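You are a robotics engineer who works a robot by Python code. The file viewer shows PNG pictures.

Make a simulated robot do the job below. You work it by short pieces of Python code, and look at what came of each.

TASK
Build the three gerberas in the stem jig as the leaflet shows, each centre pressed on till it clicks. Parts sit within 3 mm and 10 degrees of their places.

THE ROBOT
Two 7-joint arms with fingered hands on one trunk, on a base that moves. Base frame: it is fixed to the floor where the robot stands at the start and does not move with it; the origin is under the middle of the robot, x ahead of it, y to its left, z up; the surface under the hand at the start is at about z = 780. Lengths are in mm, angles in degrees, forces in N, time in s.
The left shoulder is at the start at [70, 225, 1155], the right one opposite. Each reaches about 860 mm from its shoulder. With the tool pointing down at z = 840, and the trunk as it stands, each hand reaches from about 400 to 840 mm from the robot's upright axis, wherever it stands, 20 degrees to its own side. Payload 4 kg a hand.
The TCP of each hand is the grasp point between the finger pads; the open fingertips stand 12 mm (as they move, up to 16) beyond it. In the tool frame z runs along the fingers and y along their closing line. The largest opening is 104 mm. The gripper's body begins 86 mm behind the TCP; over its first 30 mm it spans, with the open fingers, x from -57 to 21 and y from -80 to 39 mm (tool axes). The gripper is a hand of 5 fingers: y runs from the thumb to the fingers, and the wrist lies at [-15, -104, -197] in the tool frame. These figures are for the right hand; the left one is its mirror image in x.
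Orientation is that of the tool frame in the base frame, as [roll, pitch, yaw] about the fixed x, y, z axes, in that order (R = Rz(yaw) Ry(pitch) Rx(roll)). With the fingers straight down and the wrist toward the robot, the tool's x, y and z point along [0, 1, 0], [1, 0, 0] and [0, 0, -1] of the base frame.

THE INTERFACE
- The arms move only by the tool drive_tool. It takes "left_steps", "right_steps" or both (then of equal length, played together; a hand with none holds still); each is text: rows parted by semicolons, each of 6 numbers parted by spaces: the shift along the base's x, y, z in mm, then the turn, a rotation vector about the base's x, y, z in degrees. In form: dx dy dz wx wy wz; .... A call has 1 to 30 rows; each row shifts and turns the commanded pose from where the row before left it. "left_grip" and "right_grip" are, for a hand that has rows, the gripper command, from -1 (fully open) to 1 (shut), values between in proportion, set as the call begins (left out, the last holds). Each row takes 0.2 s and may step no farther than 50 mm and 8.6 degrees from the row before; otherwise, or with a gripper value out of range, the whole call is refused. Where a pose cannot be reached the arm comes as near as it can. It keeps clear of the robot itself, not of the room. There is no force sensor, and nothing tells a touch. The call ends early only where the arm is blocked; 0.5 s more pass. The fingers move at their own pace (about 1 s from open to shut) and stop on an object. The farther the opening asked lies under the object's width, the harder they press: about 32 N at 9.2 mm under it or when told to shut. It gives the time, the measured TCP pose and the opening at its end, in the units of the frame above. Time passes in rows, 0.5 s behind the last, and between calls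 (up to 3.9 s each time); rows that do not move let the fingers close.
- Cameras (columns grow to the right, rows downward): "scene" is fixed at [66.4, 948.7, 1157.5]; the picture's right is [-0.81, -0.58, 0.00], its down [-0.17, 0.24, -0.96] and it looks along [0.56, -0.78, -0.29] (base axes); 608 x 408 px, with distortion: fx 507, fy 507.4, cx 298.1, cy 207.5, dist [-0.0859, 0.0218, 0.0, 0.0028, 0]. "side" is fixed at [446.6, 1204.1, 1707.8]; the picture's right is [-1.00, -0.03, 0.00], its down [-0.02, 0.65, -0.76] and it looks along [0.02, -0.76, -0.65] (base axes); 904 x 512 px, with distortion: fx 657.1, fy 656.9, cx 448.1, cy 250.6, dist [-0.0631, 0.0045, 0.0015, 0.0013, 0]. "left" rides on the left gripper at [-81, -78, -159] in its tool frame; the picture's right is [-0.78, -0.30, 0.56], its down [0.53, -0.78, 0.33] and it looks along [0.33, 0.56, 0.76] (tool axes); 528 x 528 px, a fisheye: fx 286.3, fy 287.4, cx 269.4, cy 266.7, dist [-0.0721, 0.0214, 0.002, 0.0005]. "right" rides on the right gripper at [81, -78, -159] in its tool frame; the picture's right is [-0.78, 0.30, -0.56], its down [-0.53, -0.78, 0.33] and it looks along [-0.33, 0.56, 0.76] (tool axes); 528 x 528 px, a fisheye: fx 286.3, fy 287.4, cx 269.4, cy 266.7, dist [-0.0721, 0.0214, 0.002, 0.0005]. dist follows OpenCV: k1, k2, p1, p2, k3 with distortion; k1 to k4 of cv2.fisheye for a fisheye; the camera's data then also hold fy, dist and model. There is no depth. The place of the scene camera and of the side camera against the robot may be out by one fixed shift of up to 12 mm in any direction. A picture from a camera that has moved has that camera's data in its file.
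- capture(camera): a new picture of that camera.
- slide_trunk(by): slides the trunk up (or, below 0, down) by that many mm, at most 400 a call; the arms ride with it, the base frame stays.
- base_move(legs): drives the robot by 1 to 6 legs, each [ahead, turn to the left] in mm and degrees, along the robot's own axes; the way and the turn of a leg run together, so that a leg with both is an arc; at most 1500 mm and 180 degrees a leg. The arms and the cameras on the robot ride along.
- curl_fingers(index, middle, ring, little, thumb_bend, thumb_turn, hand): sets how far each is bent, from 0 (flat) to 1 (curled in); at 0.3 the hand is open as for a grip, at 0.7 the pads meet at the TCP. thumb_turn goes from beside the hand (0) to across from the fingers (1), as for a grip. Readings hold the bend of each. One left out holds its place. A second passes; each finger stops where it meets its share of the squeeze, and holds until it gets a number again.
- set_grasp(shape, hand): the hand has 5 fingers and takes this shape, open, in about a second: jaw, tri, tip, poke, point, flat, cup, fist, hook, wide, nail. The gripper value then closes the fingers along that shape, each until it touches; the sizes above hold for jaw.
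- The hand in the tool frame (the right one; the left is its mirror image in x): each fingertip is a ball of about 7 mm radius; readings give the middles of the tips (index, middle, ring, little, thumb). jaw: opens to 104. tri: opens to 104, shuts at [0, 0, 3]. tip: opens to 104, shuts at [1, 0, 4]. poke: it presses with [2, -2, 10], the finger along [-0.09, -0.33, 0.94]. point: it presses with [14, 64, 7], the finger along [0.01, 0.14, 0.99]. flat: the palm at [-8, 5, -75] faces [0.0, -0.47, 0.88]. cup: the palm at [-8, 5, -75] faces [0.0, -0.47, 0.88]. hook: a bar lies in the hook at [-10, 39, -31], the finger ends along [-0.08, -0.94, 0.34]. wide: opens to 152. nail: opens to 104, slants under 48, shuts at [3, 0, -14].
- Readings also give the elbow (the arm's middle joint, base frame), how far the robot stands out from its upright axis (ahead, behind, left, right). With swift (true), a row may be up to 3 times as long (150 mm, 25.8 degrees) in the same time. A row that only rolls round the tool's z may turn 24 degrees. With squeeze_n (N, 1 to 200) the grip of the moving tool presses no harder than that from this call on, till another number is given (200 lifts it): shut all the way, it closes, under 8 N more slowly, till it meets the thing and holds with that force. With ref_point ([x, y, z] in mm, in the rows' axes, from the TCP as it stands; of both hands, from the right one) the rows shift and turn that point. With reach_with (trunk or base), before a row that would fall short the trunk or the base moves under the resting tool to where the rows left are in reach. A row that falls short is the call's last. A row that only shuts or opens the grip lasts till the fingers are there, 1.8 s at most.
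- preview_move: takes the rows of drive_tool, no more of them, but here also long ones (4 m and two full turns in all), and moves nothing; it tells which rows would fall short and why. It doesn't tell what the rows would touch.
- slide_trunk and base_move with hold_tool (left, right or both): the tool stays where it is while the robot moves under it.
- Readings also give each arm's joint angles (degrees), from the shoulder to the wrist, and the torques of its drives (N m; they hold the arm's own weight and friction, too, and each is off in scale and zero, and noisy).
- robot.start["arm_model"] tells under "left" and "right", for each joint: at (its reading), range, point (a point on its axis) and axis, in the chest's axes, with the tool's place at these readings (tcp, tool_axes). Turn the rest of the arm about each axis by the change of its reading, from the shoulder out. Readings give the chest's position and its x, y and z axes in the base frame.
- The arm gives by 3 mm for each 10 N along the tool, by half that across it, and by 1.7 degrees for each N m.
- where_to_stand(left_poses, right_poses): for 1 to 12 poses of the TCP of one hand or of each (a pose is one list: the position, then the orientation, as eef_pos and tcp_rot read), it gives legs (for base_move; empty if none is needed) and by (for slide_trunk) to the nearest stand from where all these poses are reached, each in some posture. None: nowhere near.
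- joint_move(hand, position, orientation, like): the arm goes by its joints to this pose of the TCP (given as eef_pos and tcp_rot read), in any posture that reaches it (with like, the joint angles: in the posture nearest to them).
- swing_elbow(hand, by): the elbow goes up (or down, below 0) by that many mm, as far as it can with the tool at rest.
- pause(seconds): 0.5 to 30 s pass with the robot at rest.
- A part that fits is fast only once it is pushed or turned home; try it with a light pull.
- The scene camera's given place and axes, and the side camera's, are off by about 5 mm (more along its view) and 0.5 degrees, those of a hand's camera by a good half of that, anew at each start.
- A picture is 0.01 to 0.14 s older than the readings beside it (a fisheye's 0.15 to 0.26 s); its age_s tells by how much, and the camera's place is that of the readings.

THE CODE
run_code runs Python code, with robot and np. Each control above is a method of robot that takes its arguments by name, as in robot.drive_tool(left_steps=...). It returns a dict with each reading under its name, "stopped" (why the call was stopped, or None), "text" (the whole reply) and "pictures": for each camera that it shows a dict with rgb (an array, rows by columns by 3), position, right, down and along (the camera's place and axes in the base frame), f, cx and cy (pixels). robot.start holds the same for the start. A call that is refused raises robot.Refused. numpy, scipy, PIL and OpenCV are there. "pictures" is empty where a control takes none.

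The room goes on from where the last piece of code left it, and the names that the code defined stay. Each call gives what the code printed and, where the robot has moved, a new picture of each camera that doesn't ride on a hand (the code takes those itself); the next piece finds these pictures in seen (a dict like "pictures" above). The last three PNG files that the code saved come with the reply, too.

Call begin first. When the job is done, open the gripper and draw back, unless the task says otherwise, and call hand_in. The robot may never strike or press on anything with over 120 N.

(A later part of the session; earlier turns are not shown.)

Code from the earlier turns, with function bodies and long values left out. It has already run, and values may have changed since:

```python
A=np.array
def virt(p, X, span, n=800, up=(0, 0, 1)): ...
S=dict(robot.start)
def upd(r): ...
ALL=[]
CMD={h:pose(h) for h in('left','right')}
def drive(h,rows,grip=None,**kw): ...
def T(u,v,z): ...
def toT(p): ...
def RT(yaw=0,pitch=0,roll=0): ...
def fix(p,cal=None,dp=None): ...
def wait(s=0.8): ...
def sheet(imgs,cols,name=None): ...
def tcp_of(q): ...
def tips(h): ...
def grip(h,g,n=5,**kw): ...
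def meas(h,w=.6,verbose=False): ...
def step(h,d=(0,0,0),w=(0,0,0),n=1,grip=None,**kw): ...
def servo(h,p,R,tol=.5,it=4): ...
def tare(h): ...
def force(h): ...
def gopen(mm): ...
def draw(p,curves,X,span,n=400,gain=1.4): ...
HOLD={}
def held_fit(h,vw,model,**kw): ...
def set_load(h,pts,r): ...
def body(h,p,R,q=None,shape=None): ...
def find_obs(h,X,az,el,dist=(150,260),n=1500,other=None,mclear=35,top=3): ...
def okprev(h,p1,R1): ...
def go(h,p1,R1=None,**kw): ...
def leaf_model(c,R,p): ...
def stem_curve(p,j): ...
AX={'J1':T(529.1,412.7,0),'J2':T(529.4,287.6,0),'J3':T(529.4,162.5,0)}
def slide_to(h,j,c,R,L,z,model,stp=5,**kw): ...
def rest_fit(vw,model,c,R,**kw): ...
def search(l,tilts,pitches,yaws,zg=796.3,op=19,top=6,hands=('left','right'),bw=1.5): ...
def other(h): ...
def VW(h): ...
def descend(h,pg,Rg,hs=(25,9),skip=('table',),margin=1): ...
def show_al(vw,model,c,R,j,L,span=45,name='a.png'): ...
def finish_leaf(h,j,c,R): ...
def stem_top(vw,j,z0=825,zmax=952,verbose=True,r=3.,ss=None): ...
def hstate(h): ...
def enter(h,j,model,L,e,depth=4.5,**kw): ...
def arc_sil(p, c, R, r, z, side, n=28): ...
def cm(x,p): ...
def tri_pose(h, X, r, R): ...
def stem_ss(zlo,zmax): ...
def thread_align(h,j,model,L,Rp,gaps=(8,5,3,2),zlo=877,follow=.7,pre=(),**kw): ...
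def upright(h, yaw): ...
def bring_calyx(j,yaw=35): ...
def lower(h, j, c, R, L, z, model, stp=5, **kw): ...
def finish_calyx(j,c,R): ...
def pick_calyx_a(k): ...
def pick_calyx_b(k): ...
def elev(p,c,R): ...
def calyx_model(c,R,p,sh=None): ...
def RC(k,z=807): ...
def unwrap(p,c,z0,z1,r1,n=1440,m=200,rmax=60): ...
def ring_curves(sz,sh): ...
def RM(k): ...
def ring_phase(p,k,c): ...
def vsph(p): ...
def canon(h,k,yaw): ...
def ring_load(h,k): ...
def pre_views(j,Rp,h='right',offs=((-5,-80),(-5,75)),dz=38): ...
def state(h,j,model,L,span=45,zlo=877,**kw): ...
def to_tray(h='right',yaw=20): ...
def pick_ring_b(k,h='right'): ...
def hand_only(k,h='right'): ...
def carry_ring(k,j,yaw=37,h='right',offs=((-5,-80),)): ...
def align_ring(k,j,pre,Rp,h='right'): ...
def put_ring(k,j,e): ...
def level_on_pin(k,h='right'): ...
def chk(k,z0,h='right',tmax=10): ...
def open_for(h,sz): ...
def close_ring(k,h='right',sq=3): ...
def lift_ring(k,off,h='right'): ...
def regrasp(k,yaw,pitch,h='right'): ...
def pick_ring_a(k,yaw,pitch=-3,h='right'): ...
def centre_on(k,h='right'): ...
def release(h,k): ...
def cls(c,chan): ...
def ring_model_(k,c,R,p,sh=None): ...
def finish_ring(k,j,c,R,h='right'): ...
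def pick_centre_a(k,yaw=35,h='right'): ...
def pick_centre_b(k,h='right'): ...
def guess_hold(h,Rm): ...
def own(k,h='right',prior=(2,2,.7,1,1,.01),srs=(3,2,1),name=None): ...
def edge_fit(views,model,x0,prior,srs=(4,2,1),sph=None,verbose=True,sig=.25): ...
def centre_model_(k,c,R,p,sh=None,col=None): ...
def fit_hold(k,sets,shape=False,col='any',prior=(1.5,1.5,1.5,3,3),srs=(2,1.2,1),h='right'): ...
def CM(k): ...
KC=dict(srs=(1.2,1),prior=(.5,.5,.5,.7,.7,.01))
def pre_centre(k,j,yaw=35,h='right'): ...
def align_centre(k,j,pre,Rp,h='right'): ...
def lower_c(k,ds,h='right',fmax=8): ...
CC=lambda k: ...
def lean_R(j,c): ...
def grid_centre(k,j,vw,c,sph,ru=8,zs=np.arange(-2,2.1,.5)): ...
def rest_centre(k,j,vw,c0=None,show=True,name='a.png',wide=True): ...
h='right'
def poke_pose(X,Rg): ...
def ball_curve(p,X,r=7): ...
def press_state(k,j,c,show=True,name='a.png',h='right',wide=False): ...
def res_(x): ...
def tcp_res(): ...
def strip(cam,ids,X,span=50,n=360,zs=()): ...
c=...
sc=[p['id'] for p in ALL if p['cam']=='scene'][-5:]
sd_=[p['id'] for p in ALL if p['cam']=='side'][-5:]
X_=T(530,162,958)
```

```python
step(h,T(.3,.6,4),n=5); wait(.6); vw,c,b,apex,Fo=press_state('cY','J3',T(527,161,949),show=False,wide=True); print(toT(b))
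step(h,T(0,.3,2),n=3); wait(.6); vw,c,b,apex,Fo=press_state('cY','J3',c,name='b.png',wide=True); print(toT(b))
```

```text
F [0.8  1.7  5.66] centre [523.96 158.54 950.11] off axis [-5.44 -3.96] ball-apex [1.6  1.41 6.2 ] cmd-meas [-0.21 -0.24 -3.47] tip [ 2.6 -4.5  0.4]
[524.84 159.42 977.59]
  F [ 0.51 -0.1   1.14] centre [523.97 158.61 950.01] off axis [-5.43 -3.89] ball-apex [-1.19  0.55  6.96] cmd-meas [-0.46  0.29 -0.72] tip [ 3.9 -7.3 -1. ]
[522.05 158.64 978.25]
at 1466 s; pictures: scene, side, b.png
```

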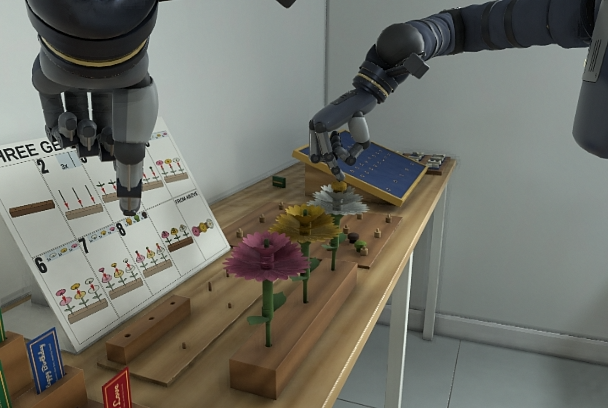

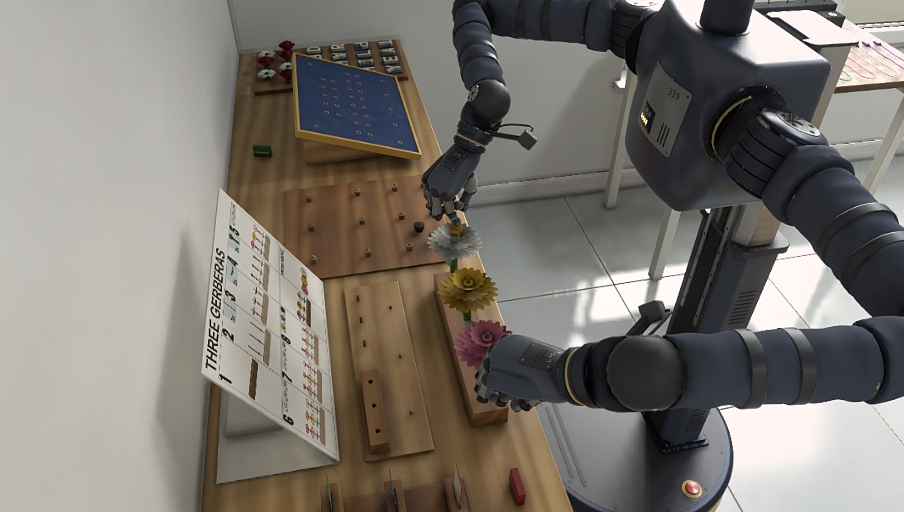

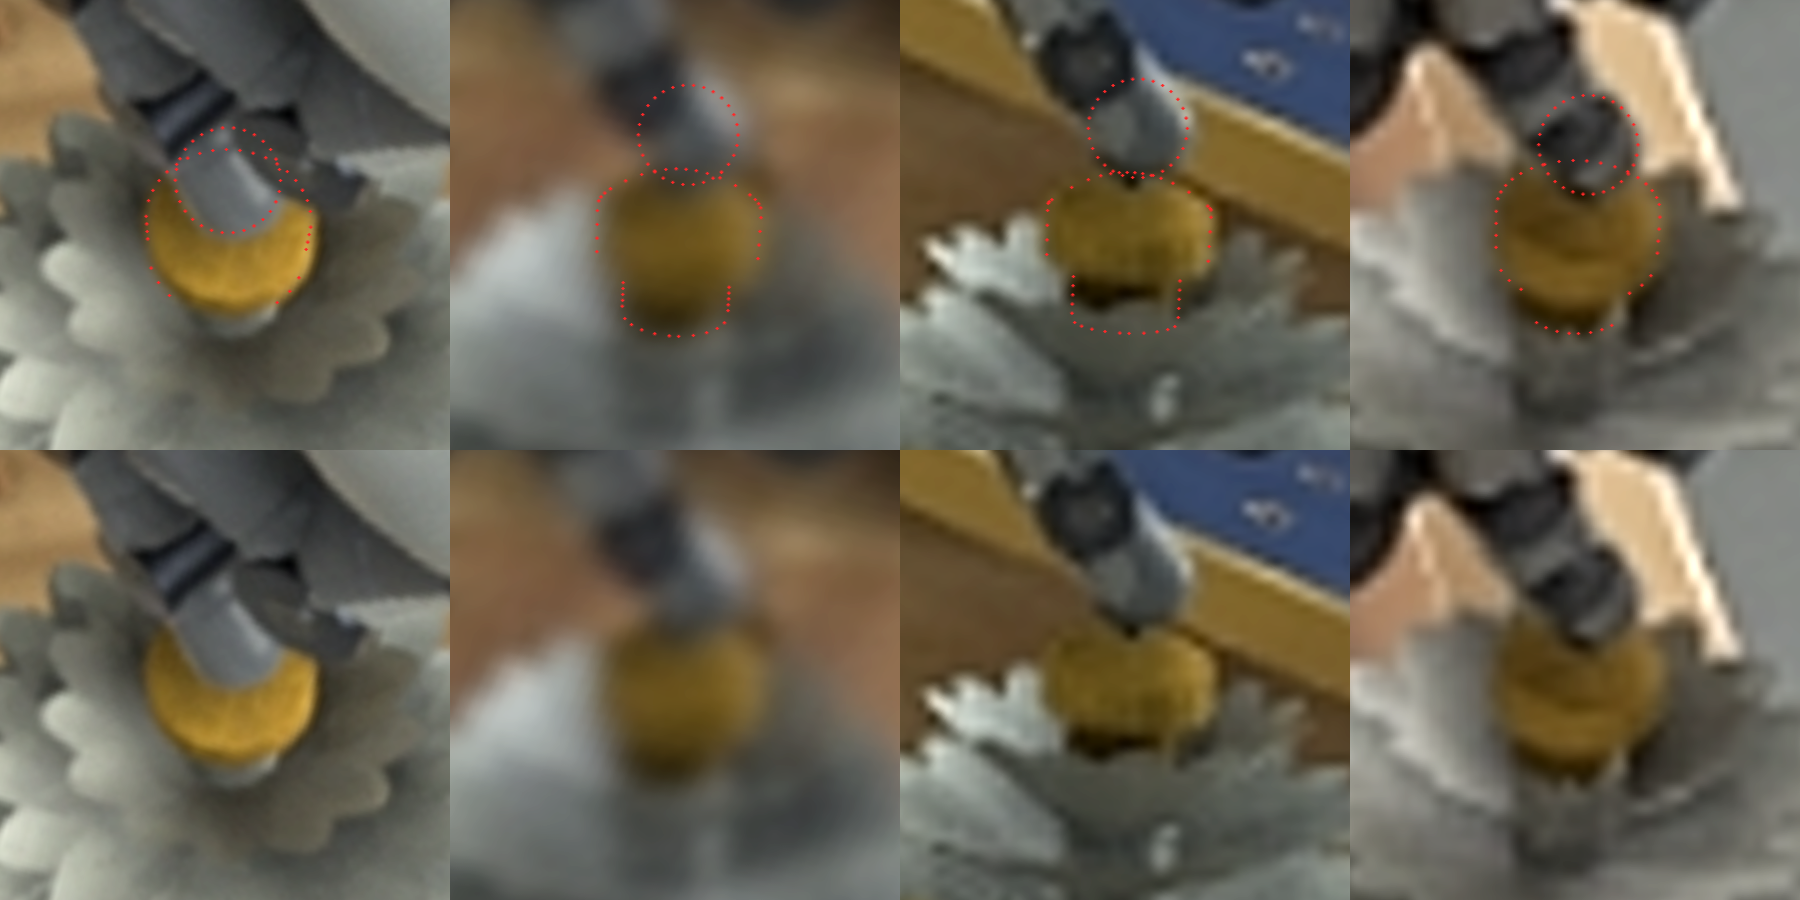

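```python
step(h,T(0,0,4),n=5); wait(.6); print(tips(h)[0]); step(h,T(0,0,16),n=6); wait(.6); print(tips(h)[0])
vw=VW(h); c,R=rest_centre('cY','J3',vw,name='b.png')
sc=[p['id'] for p in ALL if p['cam']=='scene']; sd_=[p['id'] for p in ALL if p['cam']=='side']
_=sheet(strip('scene',[1687],T(531.5,160.2,958),48,450)+strip('scene',sc[-1:],c*[1,1,0]+[0,0,958],48,450)+strip('side',[1688],T(531.5,160.2,958),48,450)+strip('side',sd_[-1:],c*[1,1,0]+[0,0,958],48,450),4,'a.png')
```

```text
[1.9 0.7 2.8]
[1.3 0.4 3.1]
  grid [533.19 159.01 949.8 ]
  fit right[7, 8, 6] 0.35; left[17, 8, 10, 10] 0.29; scene[18, 8, 10, 10] 0.11; side[17, 8, 5, 8] 0.25; sd [0.08 0.07 0.09]
  centre cY [532.72 159.47 949.9 ] off axis [ 3.32 -3.03]
at 1471 s; pictures: scene, side, b.png, a.png
```

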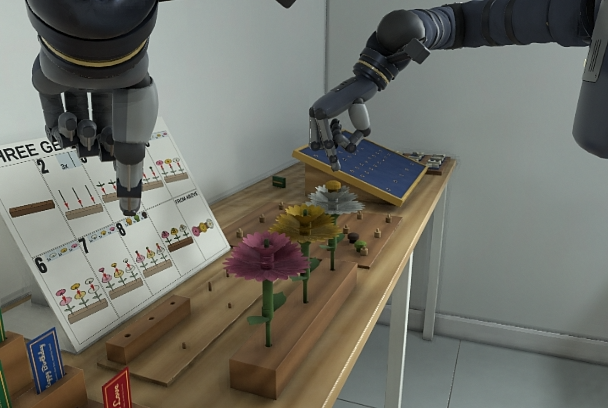

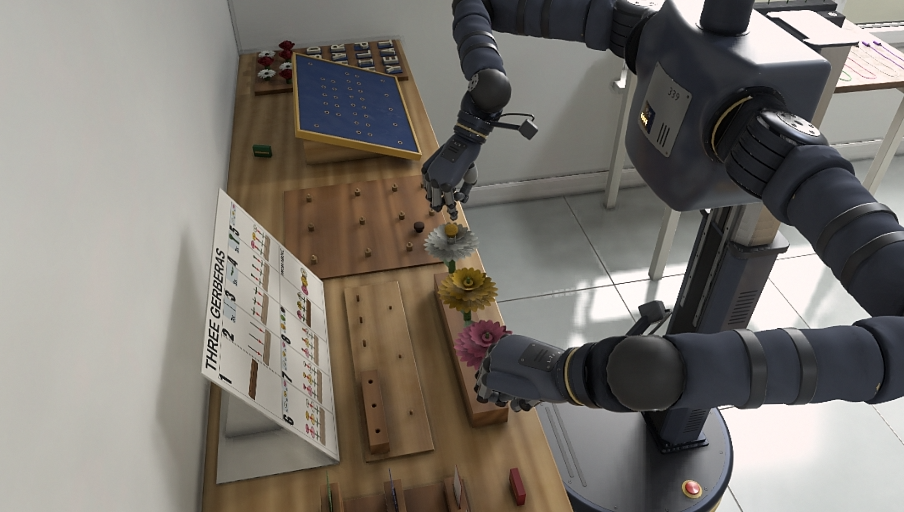

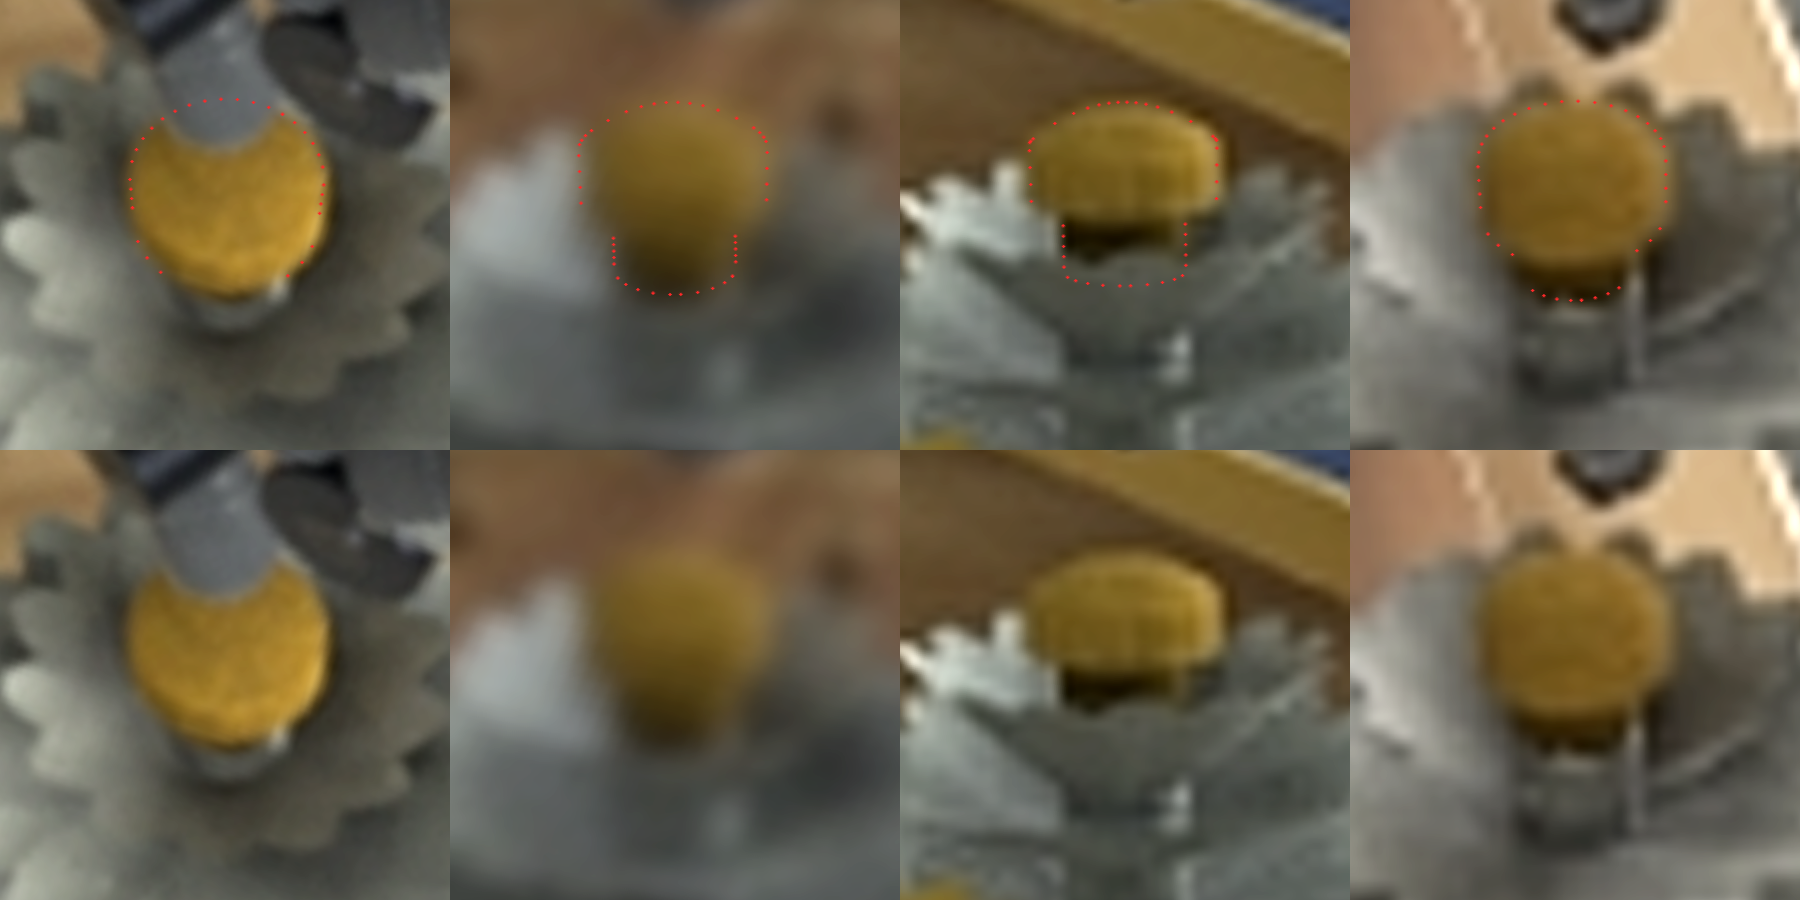

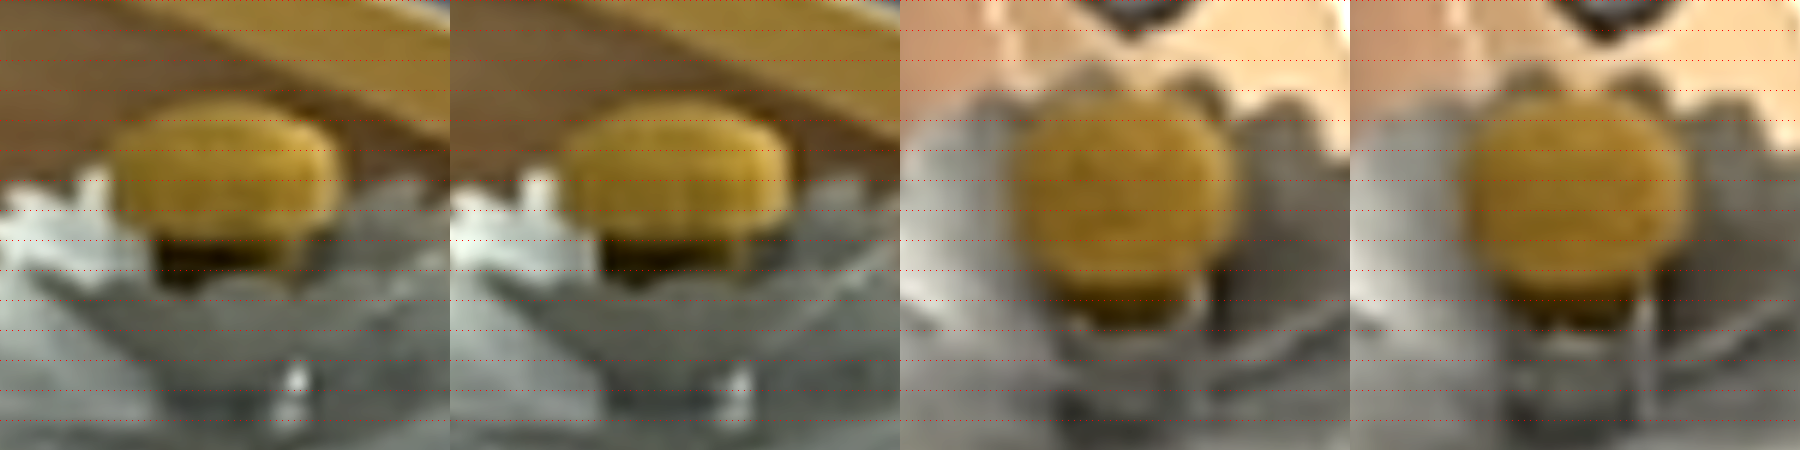

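```python
go(h,AX['J3']+[0,0,1040],RT(35),step=15,skip=('stem3',))
upd(robot.set_grasp(shape='tri',hand=h)); grip(h,gopen(28),n=8,squeeze_n=8)
Rg=RT(35); pg=c-Rg@A([0,-1,18.2])
go(h,pg+[0,0,22],Rg,step=10,margin=4,skip=('stem3',)); servo(h,pg+[0,0,22],Rg,tol=.6,it=2)
vw=VW(h); c,R=rest_centre('cY','J3',vw,c0=c,wide=False); print(tips(h).tolist())
```

```text
right [ 529.74  161.98 1041.4 ] clear ((37.4, 'rWs', 'idx2'), (236.1, 'rWs', 'fore'), 370, np.float64(0.0)) fore now (247.4, 'rWs') q [ 94.  39. -93. 124.  62. -65.  58.] elb [ 407. -218. 1251.] open 0.0
right open 29.2 bend [0.59, 0.59, 0.95, 0.96, 0.58, 1.0] tips [[8.7, 21.1, 4.3], [-9.2, 21.9, 3.8], [-24.9, -6.7, -56.2], [-35.7, -7.8, -62.1], [-0.1, -21.9, 2.9]]
right [532.74 159.91 989.6 ] clear ((20.1, 'rWs', 'idx2'), (198.4, 'rWs', 'fore'), 371, np.float64(0.0)) fore now (197.7, 'rWs') q [ 88.  39. -97. 123.  52. -62.  60.] elb [ 408. -216. 1223.] open 29.2
  servo [-0.32 -0.24  0.54] [-0.2   0.01  0.18] 31
  servo [ 0.64 -0.04 -0.09] [-0.22  0.1   0.21] 31
  fit right[17, 4, 6] 0.16; left[14, 8, 10, 9] 0.24; scene[18, 8, 7, 10] 0.14; side[10, 6, 5, 8] 0.21; sd [0.07 0.06 0.09]
  centre cY [532.56 159.76 949.87] off axis [ 3.16 -2.74]
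[[8.7, 21.1, 4.3], [-9.2, 21.9, 3.8], [-24.9, -6.7, -56.2], [-35.7, -7.8, -62.1], [-0.1, -21.9, 2.9]]
at 1479 s; pictures: scene, side, a.png
```

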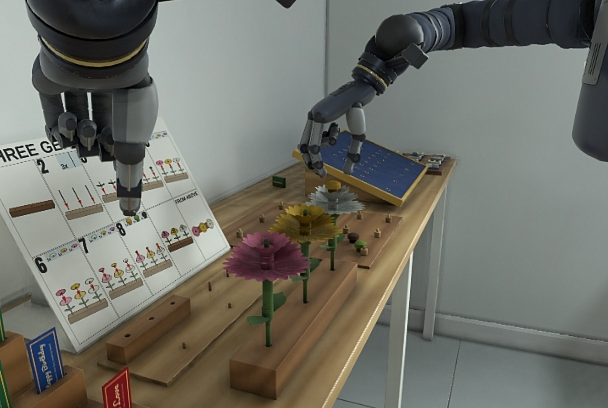

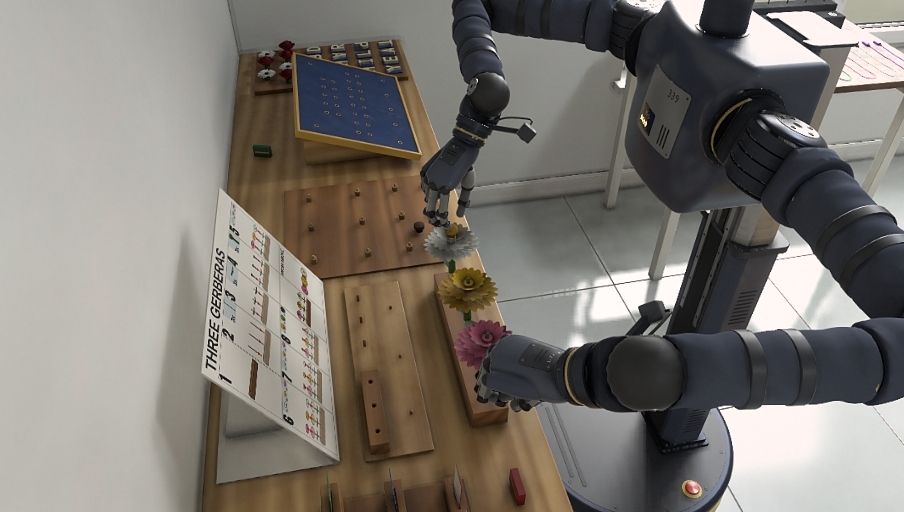

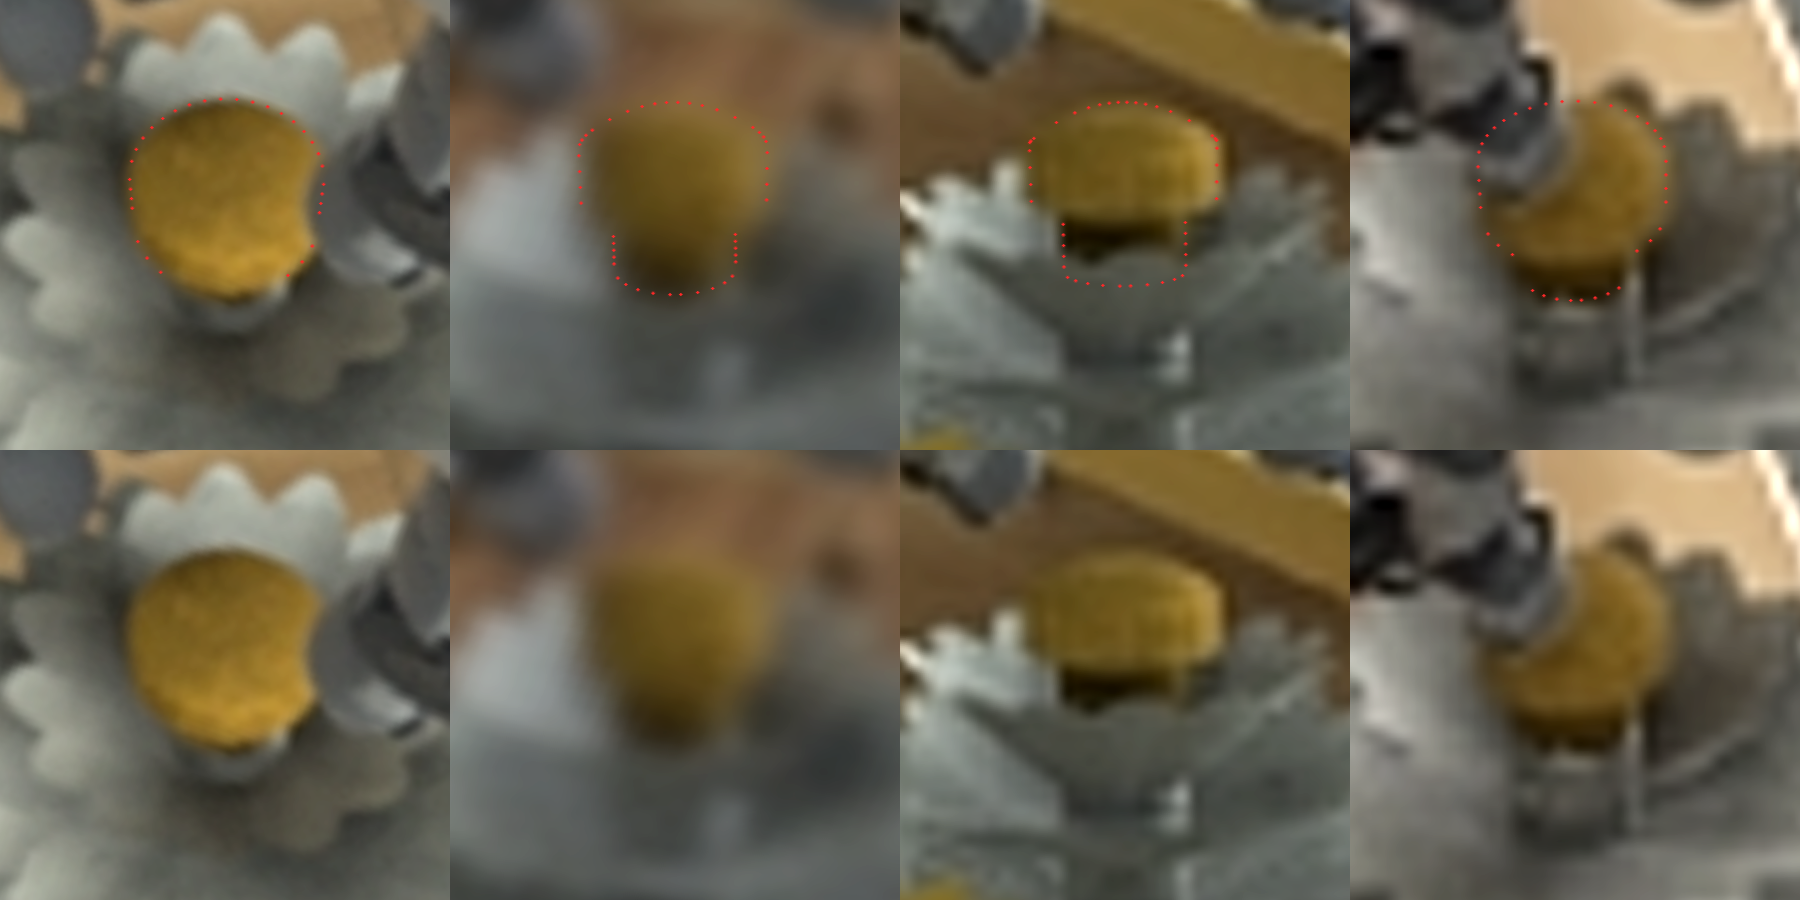

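```python
def around(k,j,c,yaw=35,zg=18.0,h='right'):
    Rg=RT(yaw); pg=c-Rg@A([0,-.3,zg]); q,pm,Rm=meas(h)
    step(h,pg+[0,0,7]-pm,n=4); wait(.5); q,pm,Rm=meas(h); tare(h); print('  above',toT(pm-pg))
    step(h,(pg-pm)*[.7,.7,1],n=4); wait(.5); vw=VW(h); pm,Rm=tcp_of(vw[0]); c,R=rest_centre(k,j,vw,c0=c,wide=False); print('  force',force(h),'in tool',Rm.T@(c-pm)); return vw,c,R
vw,c,R=around('cY','J3',c)
```

```text
above [-0.09  0.41  7.86]
  fit right[18, 7, 4, 8] 0.19; left[16, 4, 10, 7] 0.64; scene[18, 8, 9, 9] 0.15; side[10, 4, 3, 6] 0.21; sd [0.07 0.05 0.09]
  centre cY [530.22 159.86 949.4 ] off axis [ 0.82 -2.64]
  force [0.46 0.91 2.38] in tool [ 1.64 -1.89 19.72]
at 1485 s; pictures: scene, side, a.png
```

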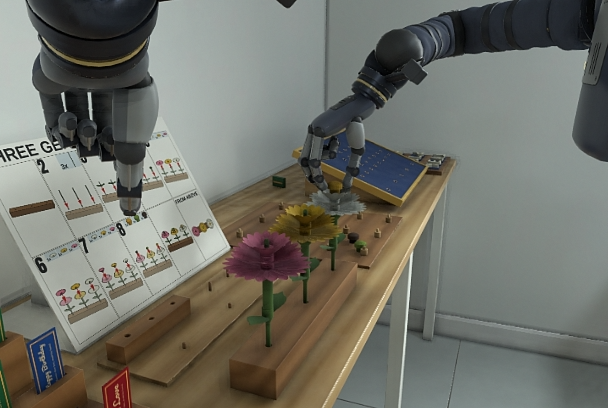

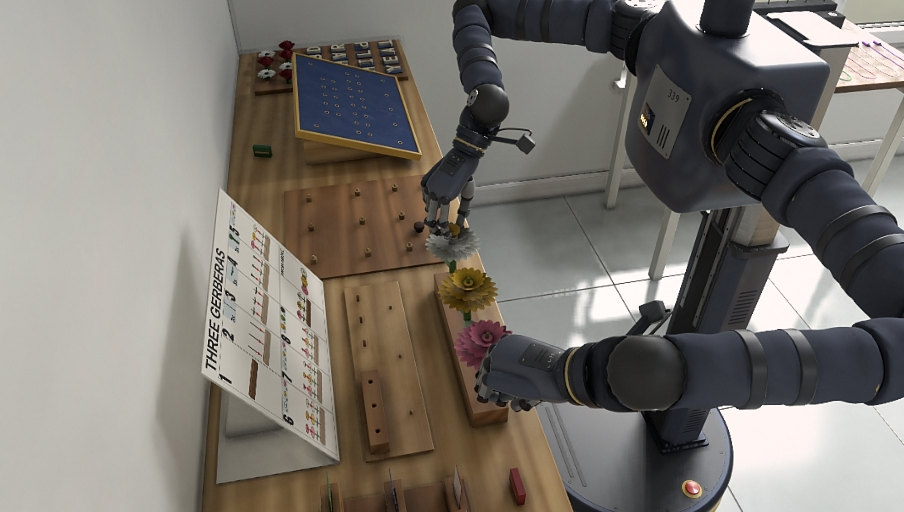

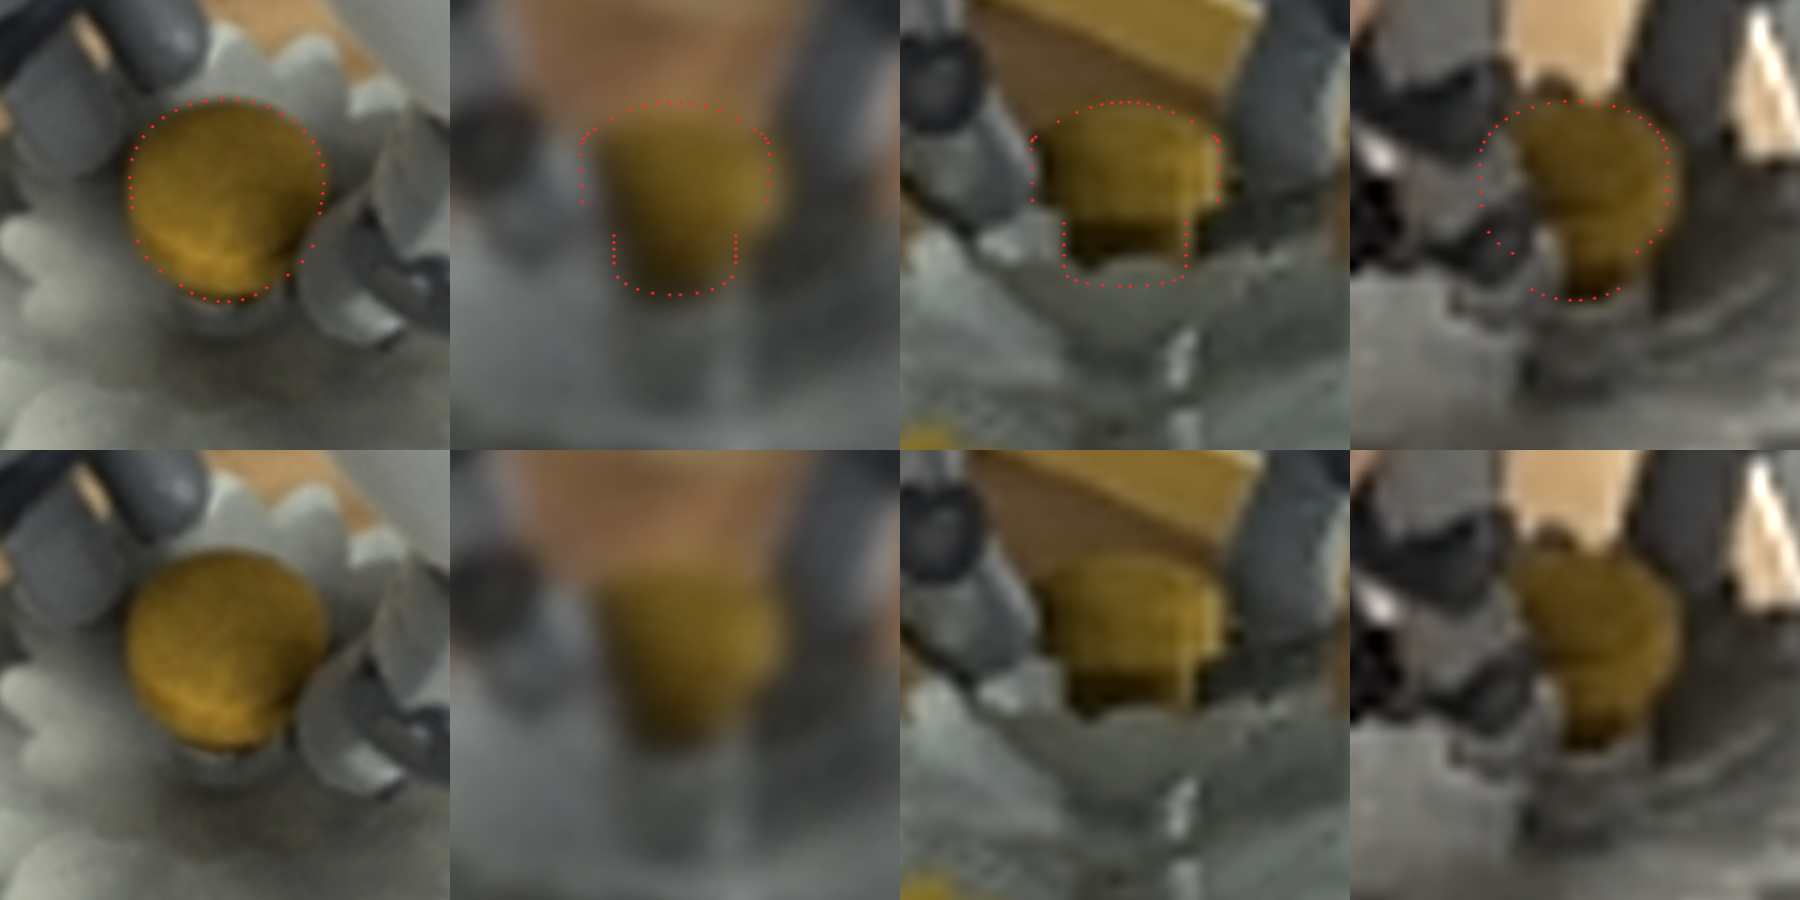

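```python
grip(h,1,n=10,squeeze_n=4); wait(.6)
vw=VW(h); c,R=rest_centre('cY','J3',vw,c0=c,show=False); pm,Rm=tcp_of(vw[0]); HOLD[h]=(Rm.T@(c-pm),Rm.T@R); print(HOLD[h][0])
e_=(AX['J3']-c)*[1,1,0]; step(h,e_,n=3); wait(.6); vwa=VW(h); pm,Rm,c,R=held_fit(h,vwa,CM('cY'),**KC); tare(h)
step(h,[0,0,5],n=5); wait(.6); print('force',force(h)); vwb=VW(h); pm,Rm,c2,R=held_fit(h,vwb,CM('cY'),**KC)
def pair(vs_,j,z,span,n=450,ids=(2,3)):
    o=[]
    for i in ids:
        for v_ in vs_:
            im=np.clip(virt(v_[i],AX[j]+[0,0,z],span,n)['rgb']*1.4,0,255).astype(np.uint8)
            for y in range(0,n,45): im[y,::6]=(255,0,0)
            o.append(im)
    return o
_=sheet(pair([vwa,vwb],'J3',950,90)+pair([vwa,vwb],'J3',870,140,ids=(2,1)),4,'a.png')
```

```text
right open 12.5 bend [0.62, 0.66, 0.99, 1.0, 0.64, 1.0] tips [[8.7, 15.9, 5.9], [-8.6, 12.7, 4.5], [-24.9, -5.6, -62.2], [-36.2, -7.3, -67.4], [-0.6, -15.4, 2.8]]
  grid [529.23 162.16 949.4 ]
  fit right[15, 4, 4] 0.37; left[14, 4, 10, 6] 0.43; scene[15, 4, 9, 10] 0.19; side[12, 4, 3, 7] 0.18; sd [0.08 0.06 0.09]
  centre cY [529.09 162.02 949.72] off axis [-0.31 -0.48]
[ 4.62 -1.74 18.68]
  fit right[16, 4, 4] 0.48; left[16, 4, 9, 8] 0.38; scene[15, 4, 9, 10] 0.16; side[13, 4, 3, 7] 0.15; sd [0.13 0.14 0.1  0.57 0.57 0.01]
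  part [529.47 162.45 949.47] rot [-0.21  0.42  0.  ] in tool [ 4.75 -2.11 18.56]
force [-0.85 -1.81  0.22]
  fit right[17, 4, 4] 0.30; left[12, 4, 9, 8] 0.38; scene[15, 4, 10, 10] 0.24; side[13, 4, 3, 7] 0.07; sd [0.12 0.14 0.09 0.58 0.57 0.01]
  part [529.11 162.9  953.38] rot [-0.73  0.8  -0.05] in tool [ 4.69 -2.03 18.39]
at 1493 s; pictures: scene, side, a.png
```

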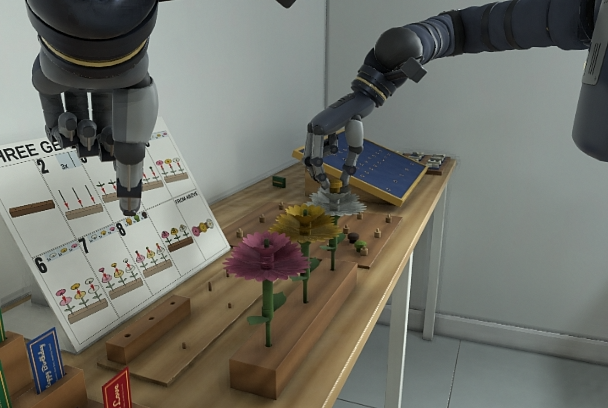

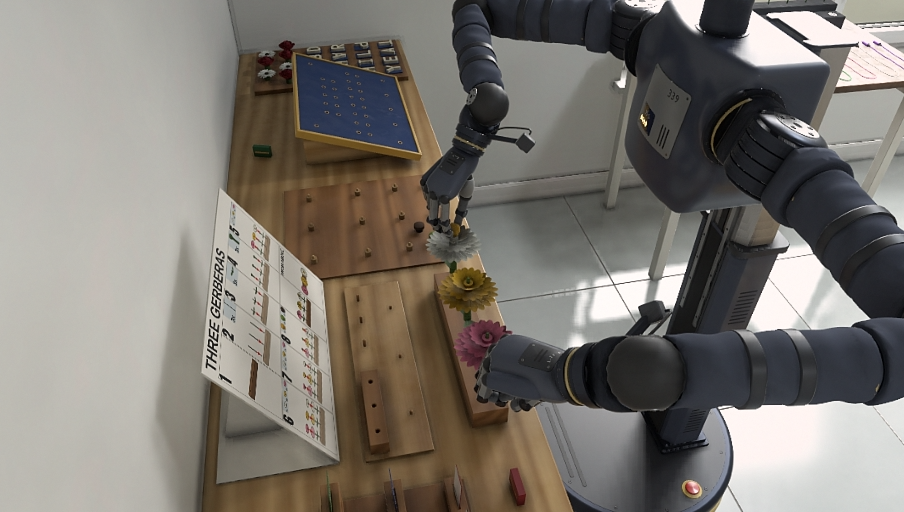

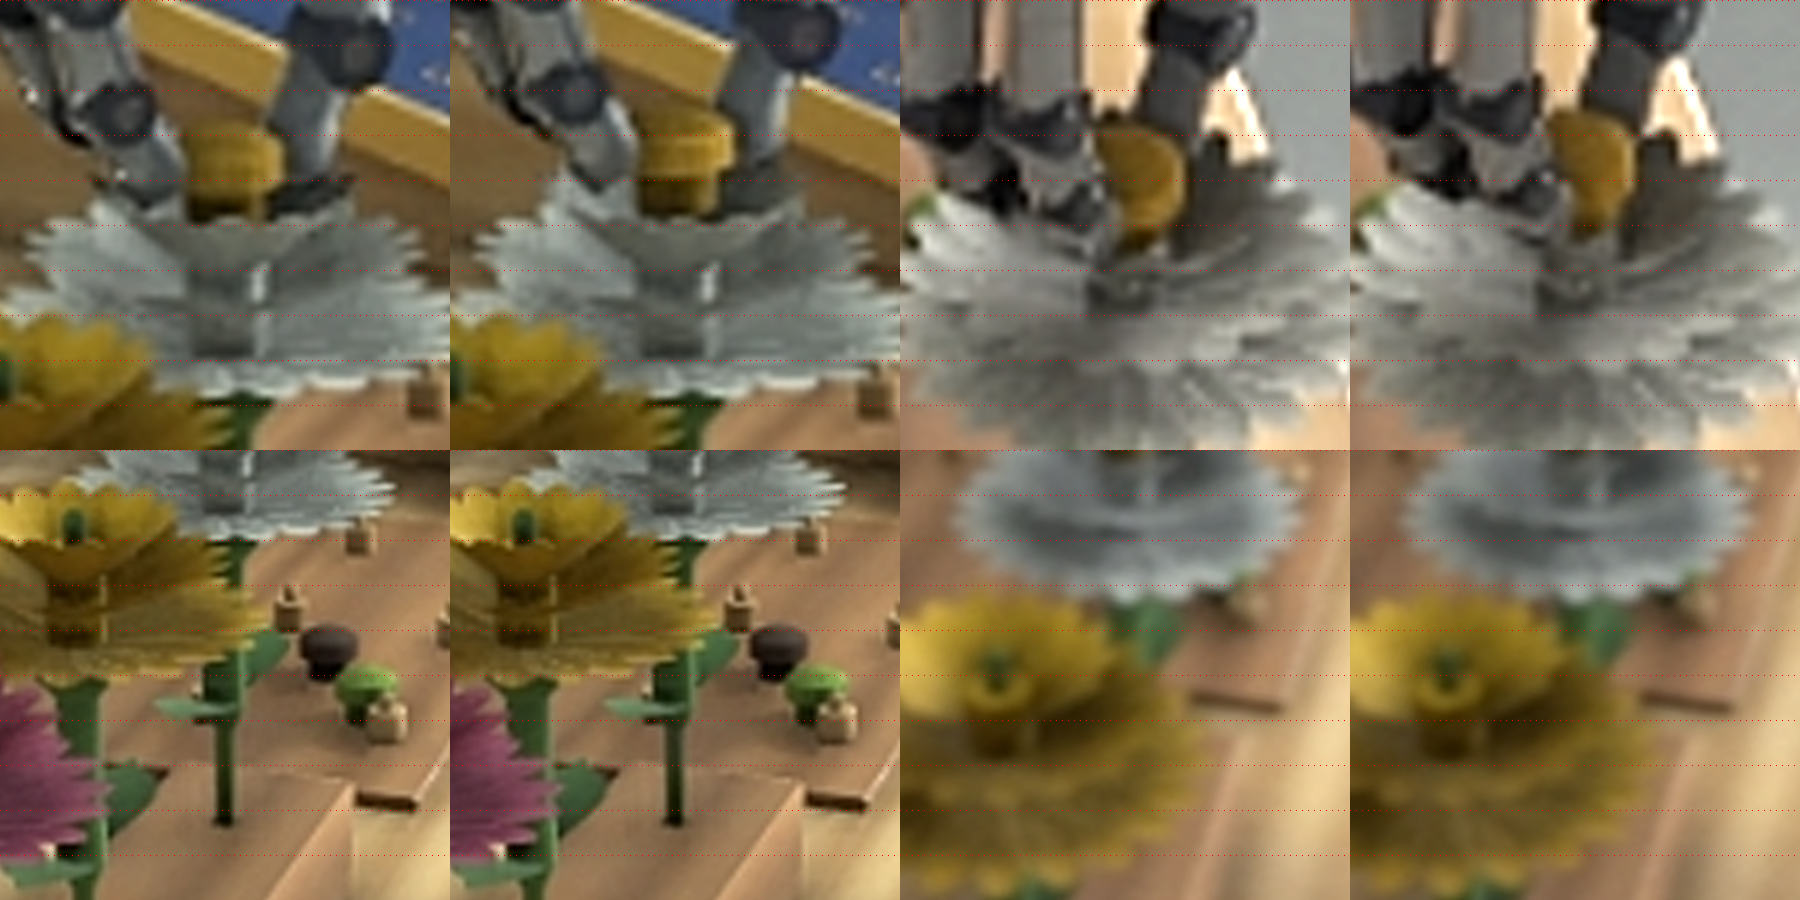

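```python
step(h,[0,0,-4.2],n=4); wait(.6); vw=VW(h); pm,Rm,c,R=held_fit(h,vw,CM('cY'),**KC); print(force(h))
drive(h,[np.zeros(6)]*3,None,squeeze_n=1); grip(h,gopen(25),n=8,squeeze_n=2); wait(.6)
vw=VW(h); c,R=rest_centre('cY','J3',vw,c0=c); pm,Rm=tcp_of(vw[0]); print(Rm.T@(c-pm))
```

```text
fit right[17, 4, 4] 0.41; left[15, 4, 10, 9] 0.47; scene[15, 4, 9, 10] 0.21; side[13, 4, 3, 7] 0.12; sd [0.12 0.14 0.1  0.57 0.56 0.01]
  part [528.82 162.99 949.53] rot [-1.45  1.8  -0.04] in tool [ 4.71 -2.36 18.4 ]
[-0.38 -0.81  1.03]
right open 23.4 bend [0.61, 0.61, 0.97, 0.98, 0.61, 1.0] tips [[7.7, 19.4, 4.3], [-8.8, 18.1, 4.3], [-24.5, -7.8, -58.6], [-36.0, -8.2, -63.2], [0.0, -19.0, 3.0]]
  grid [529.91 163.24 949.03]
  fit right[18, 7, 4] 0.18; left[17, 6, 9, 8] 0.53; scene[18, 6, 7, 10] 0.23; side[14, 4, 3, 7] 0.14; sd [0.07 0.06 0.09]
  centre cY [529.84 163.49 950.  ] off axis [0.44 0.99]
[ 4.63 -1.31 17.68]
at 1500 s; pictures: scene, side, a.png
```

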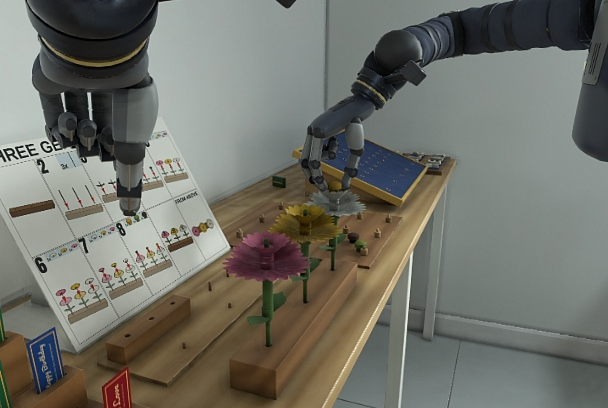

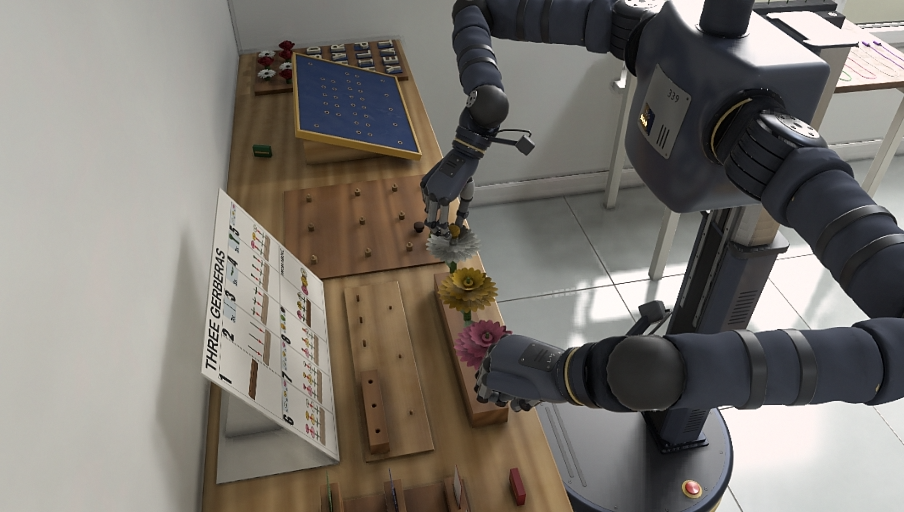

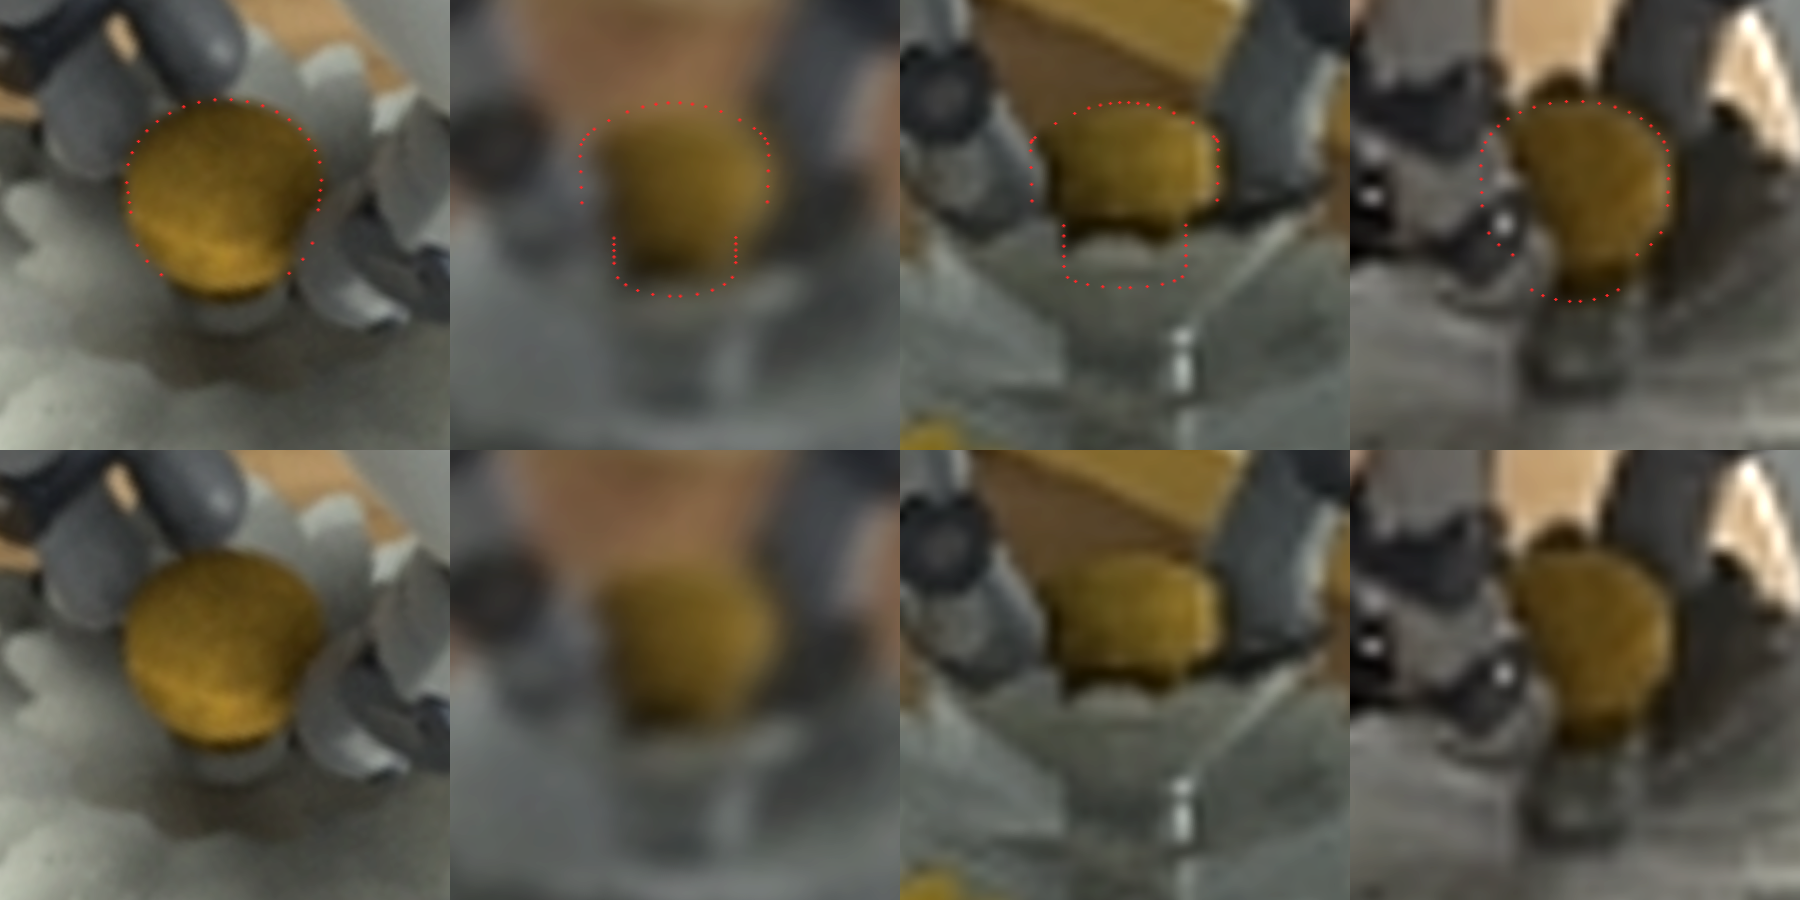

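```python
Rm=CMD[h][1]
step(h,Rm@A([1.5,-1.3,0])+[0,0,2],n=3); step(h,[0,0,8],n=5); step(h,[0,0,25],n=4)
grip(h,1,n=8,squeeze_n=200); wait(.6)
vw=VW(h); c,R=rest_centre('cY','J3',vw,name='b.png'); pm,Rm=tcp_of(vw[0]); tp=pm+tips(h)[[0,1,4]]@Rm.T
_=sheet([draw(p,[ball_curve(p,x) for x in tp],tp.mean(0),64,450) for p in vw],4,'a.png')
```

```text
right open 0.0 bend [0.71, 0.72, 1.0, 1.0, 0.75, 1.0] tips [[9.3, 1.2, 3.8], [-8.9, -0.5, 1.7], [-24.9, -5.9, -65.2], [-36.9, -6.2, -70.3], [0.0, 0.0, -0.2]]
  grid [534.16 158.78 949.3 ]
  fit right[9, 8, 6] 0.26; left[18, 8, 9, 10] 0.34; scene[18, 8, 8, 10] 0.12; side[18, 8, 6, 8] 0.30; sd [0.07 0.07 0.09]
  centre cY [533.47 158.97 949.66] off axis [ 4.07 -3.53]
at 1507 s; pictures: scene, side, b.png, a.png
```

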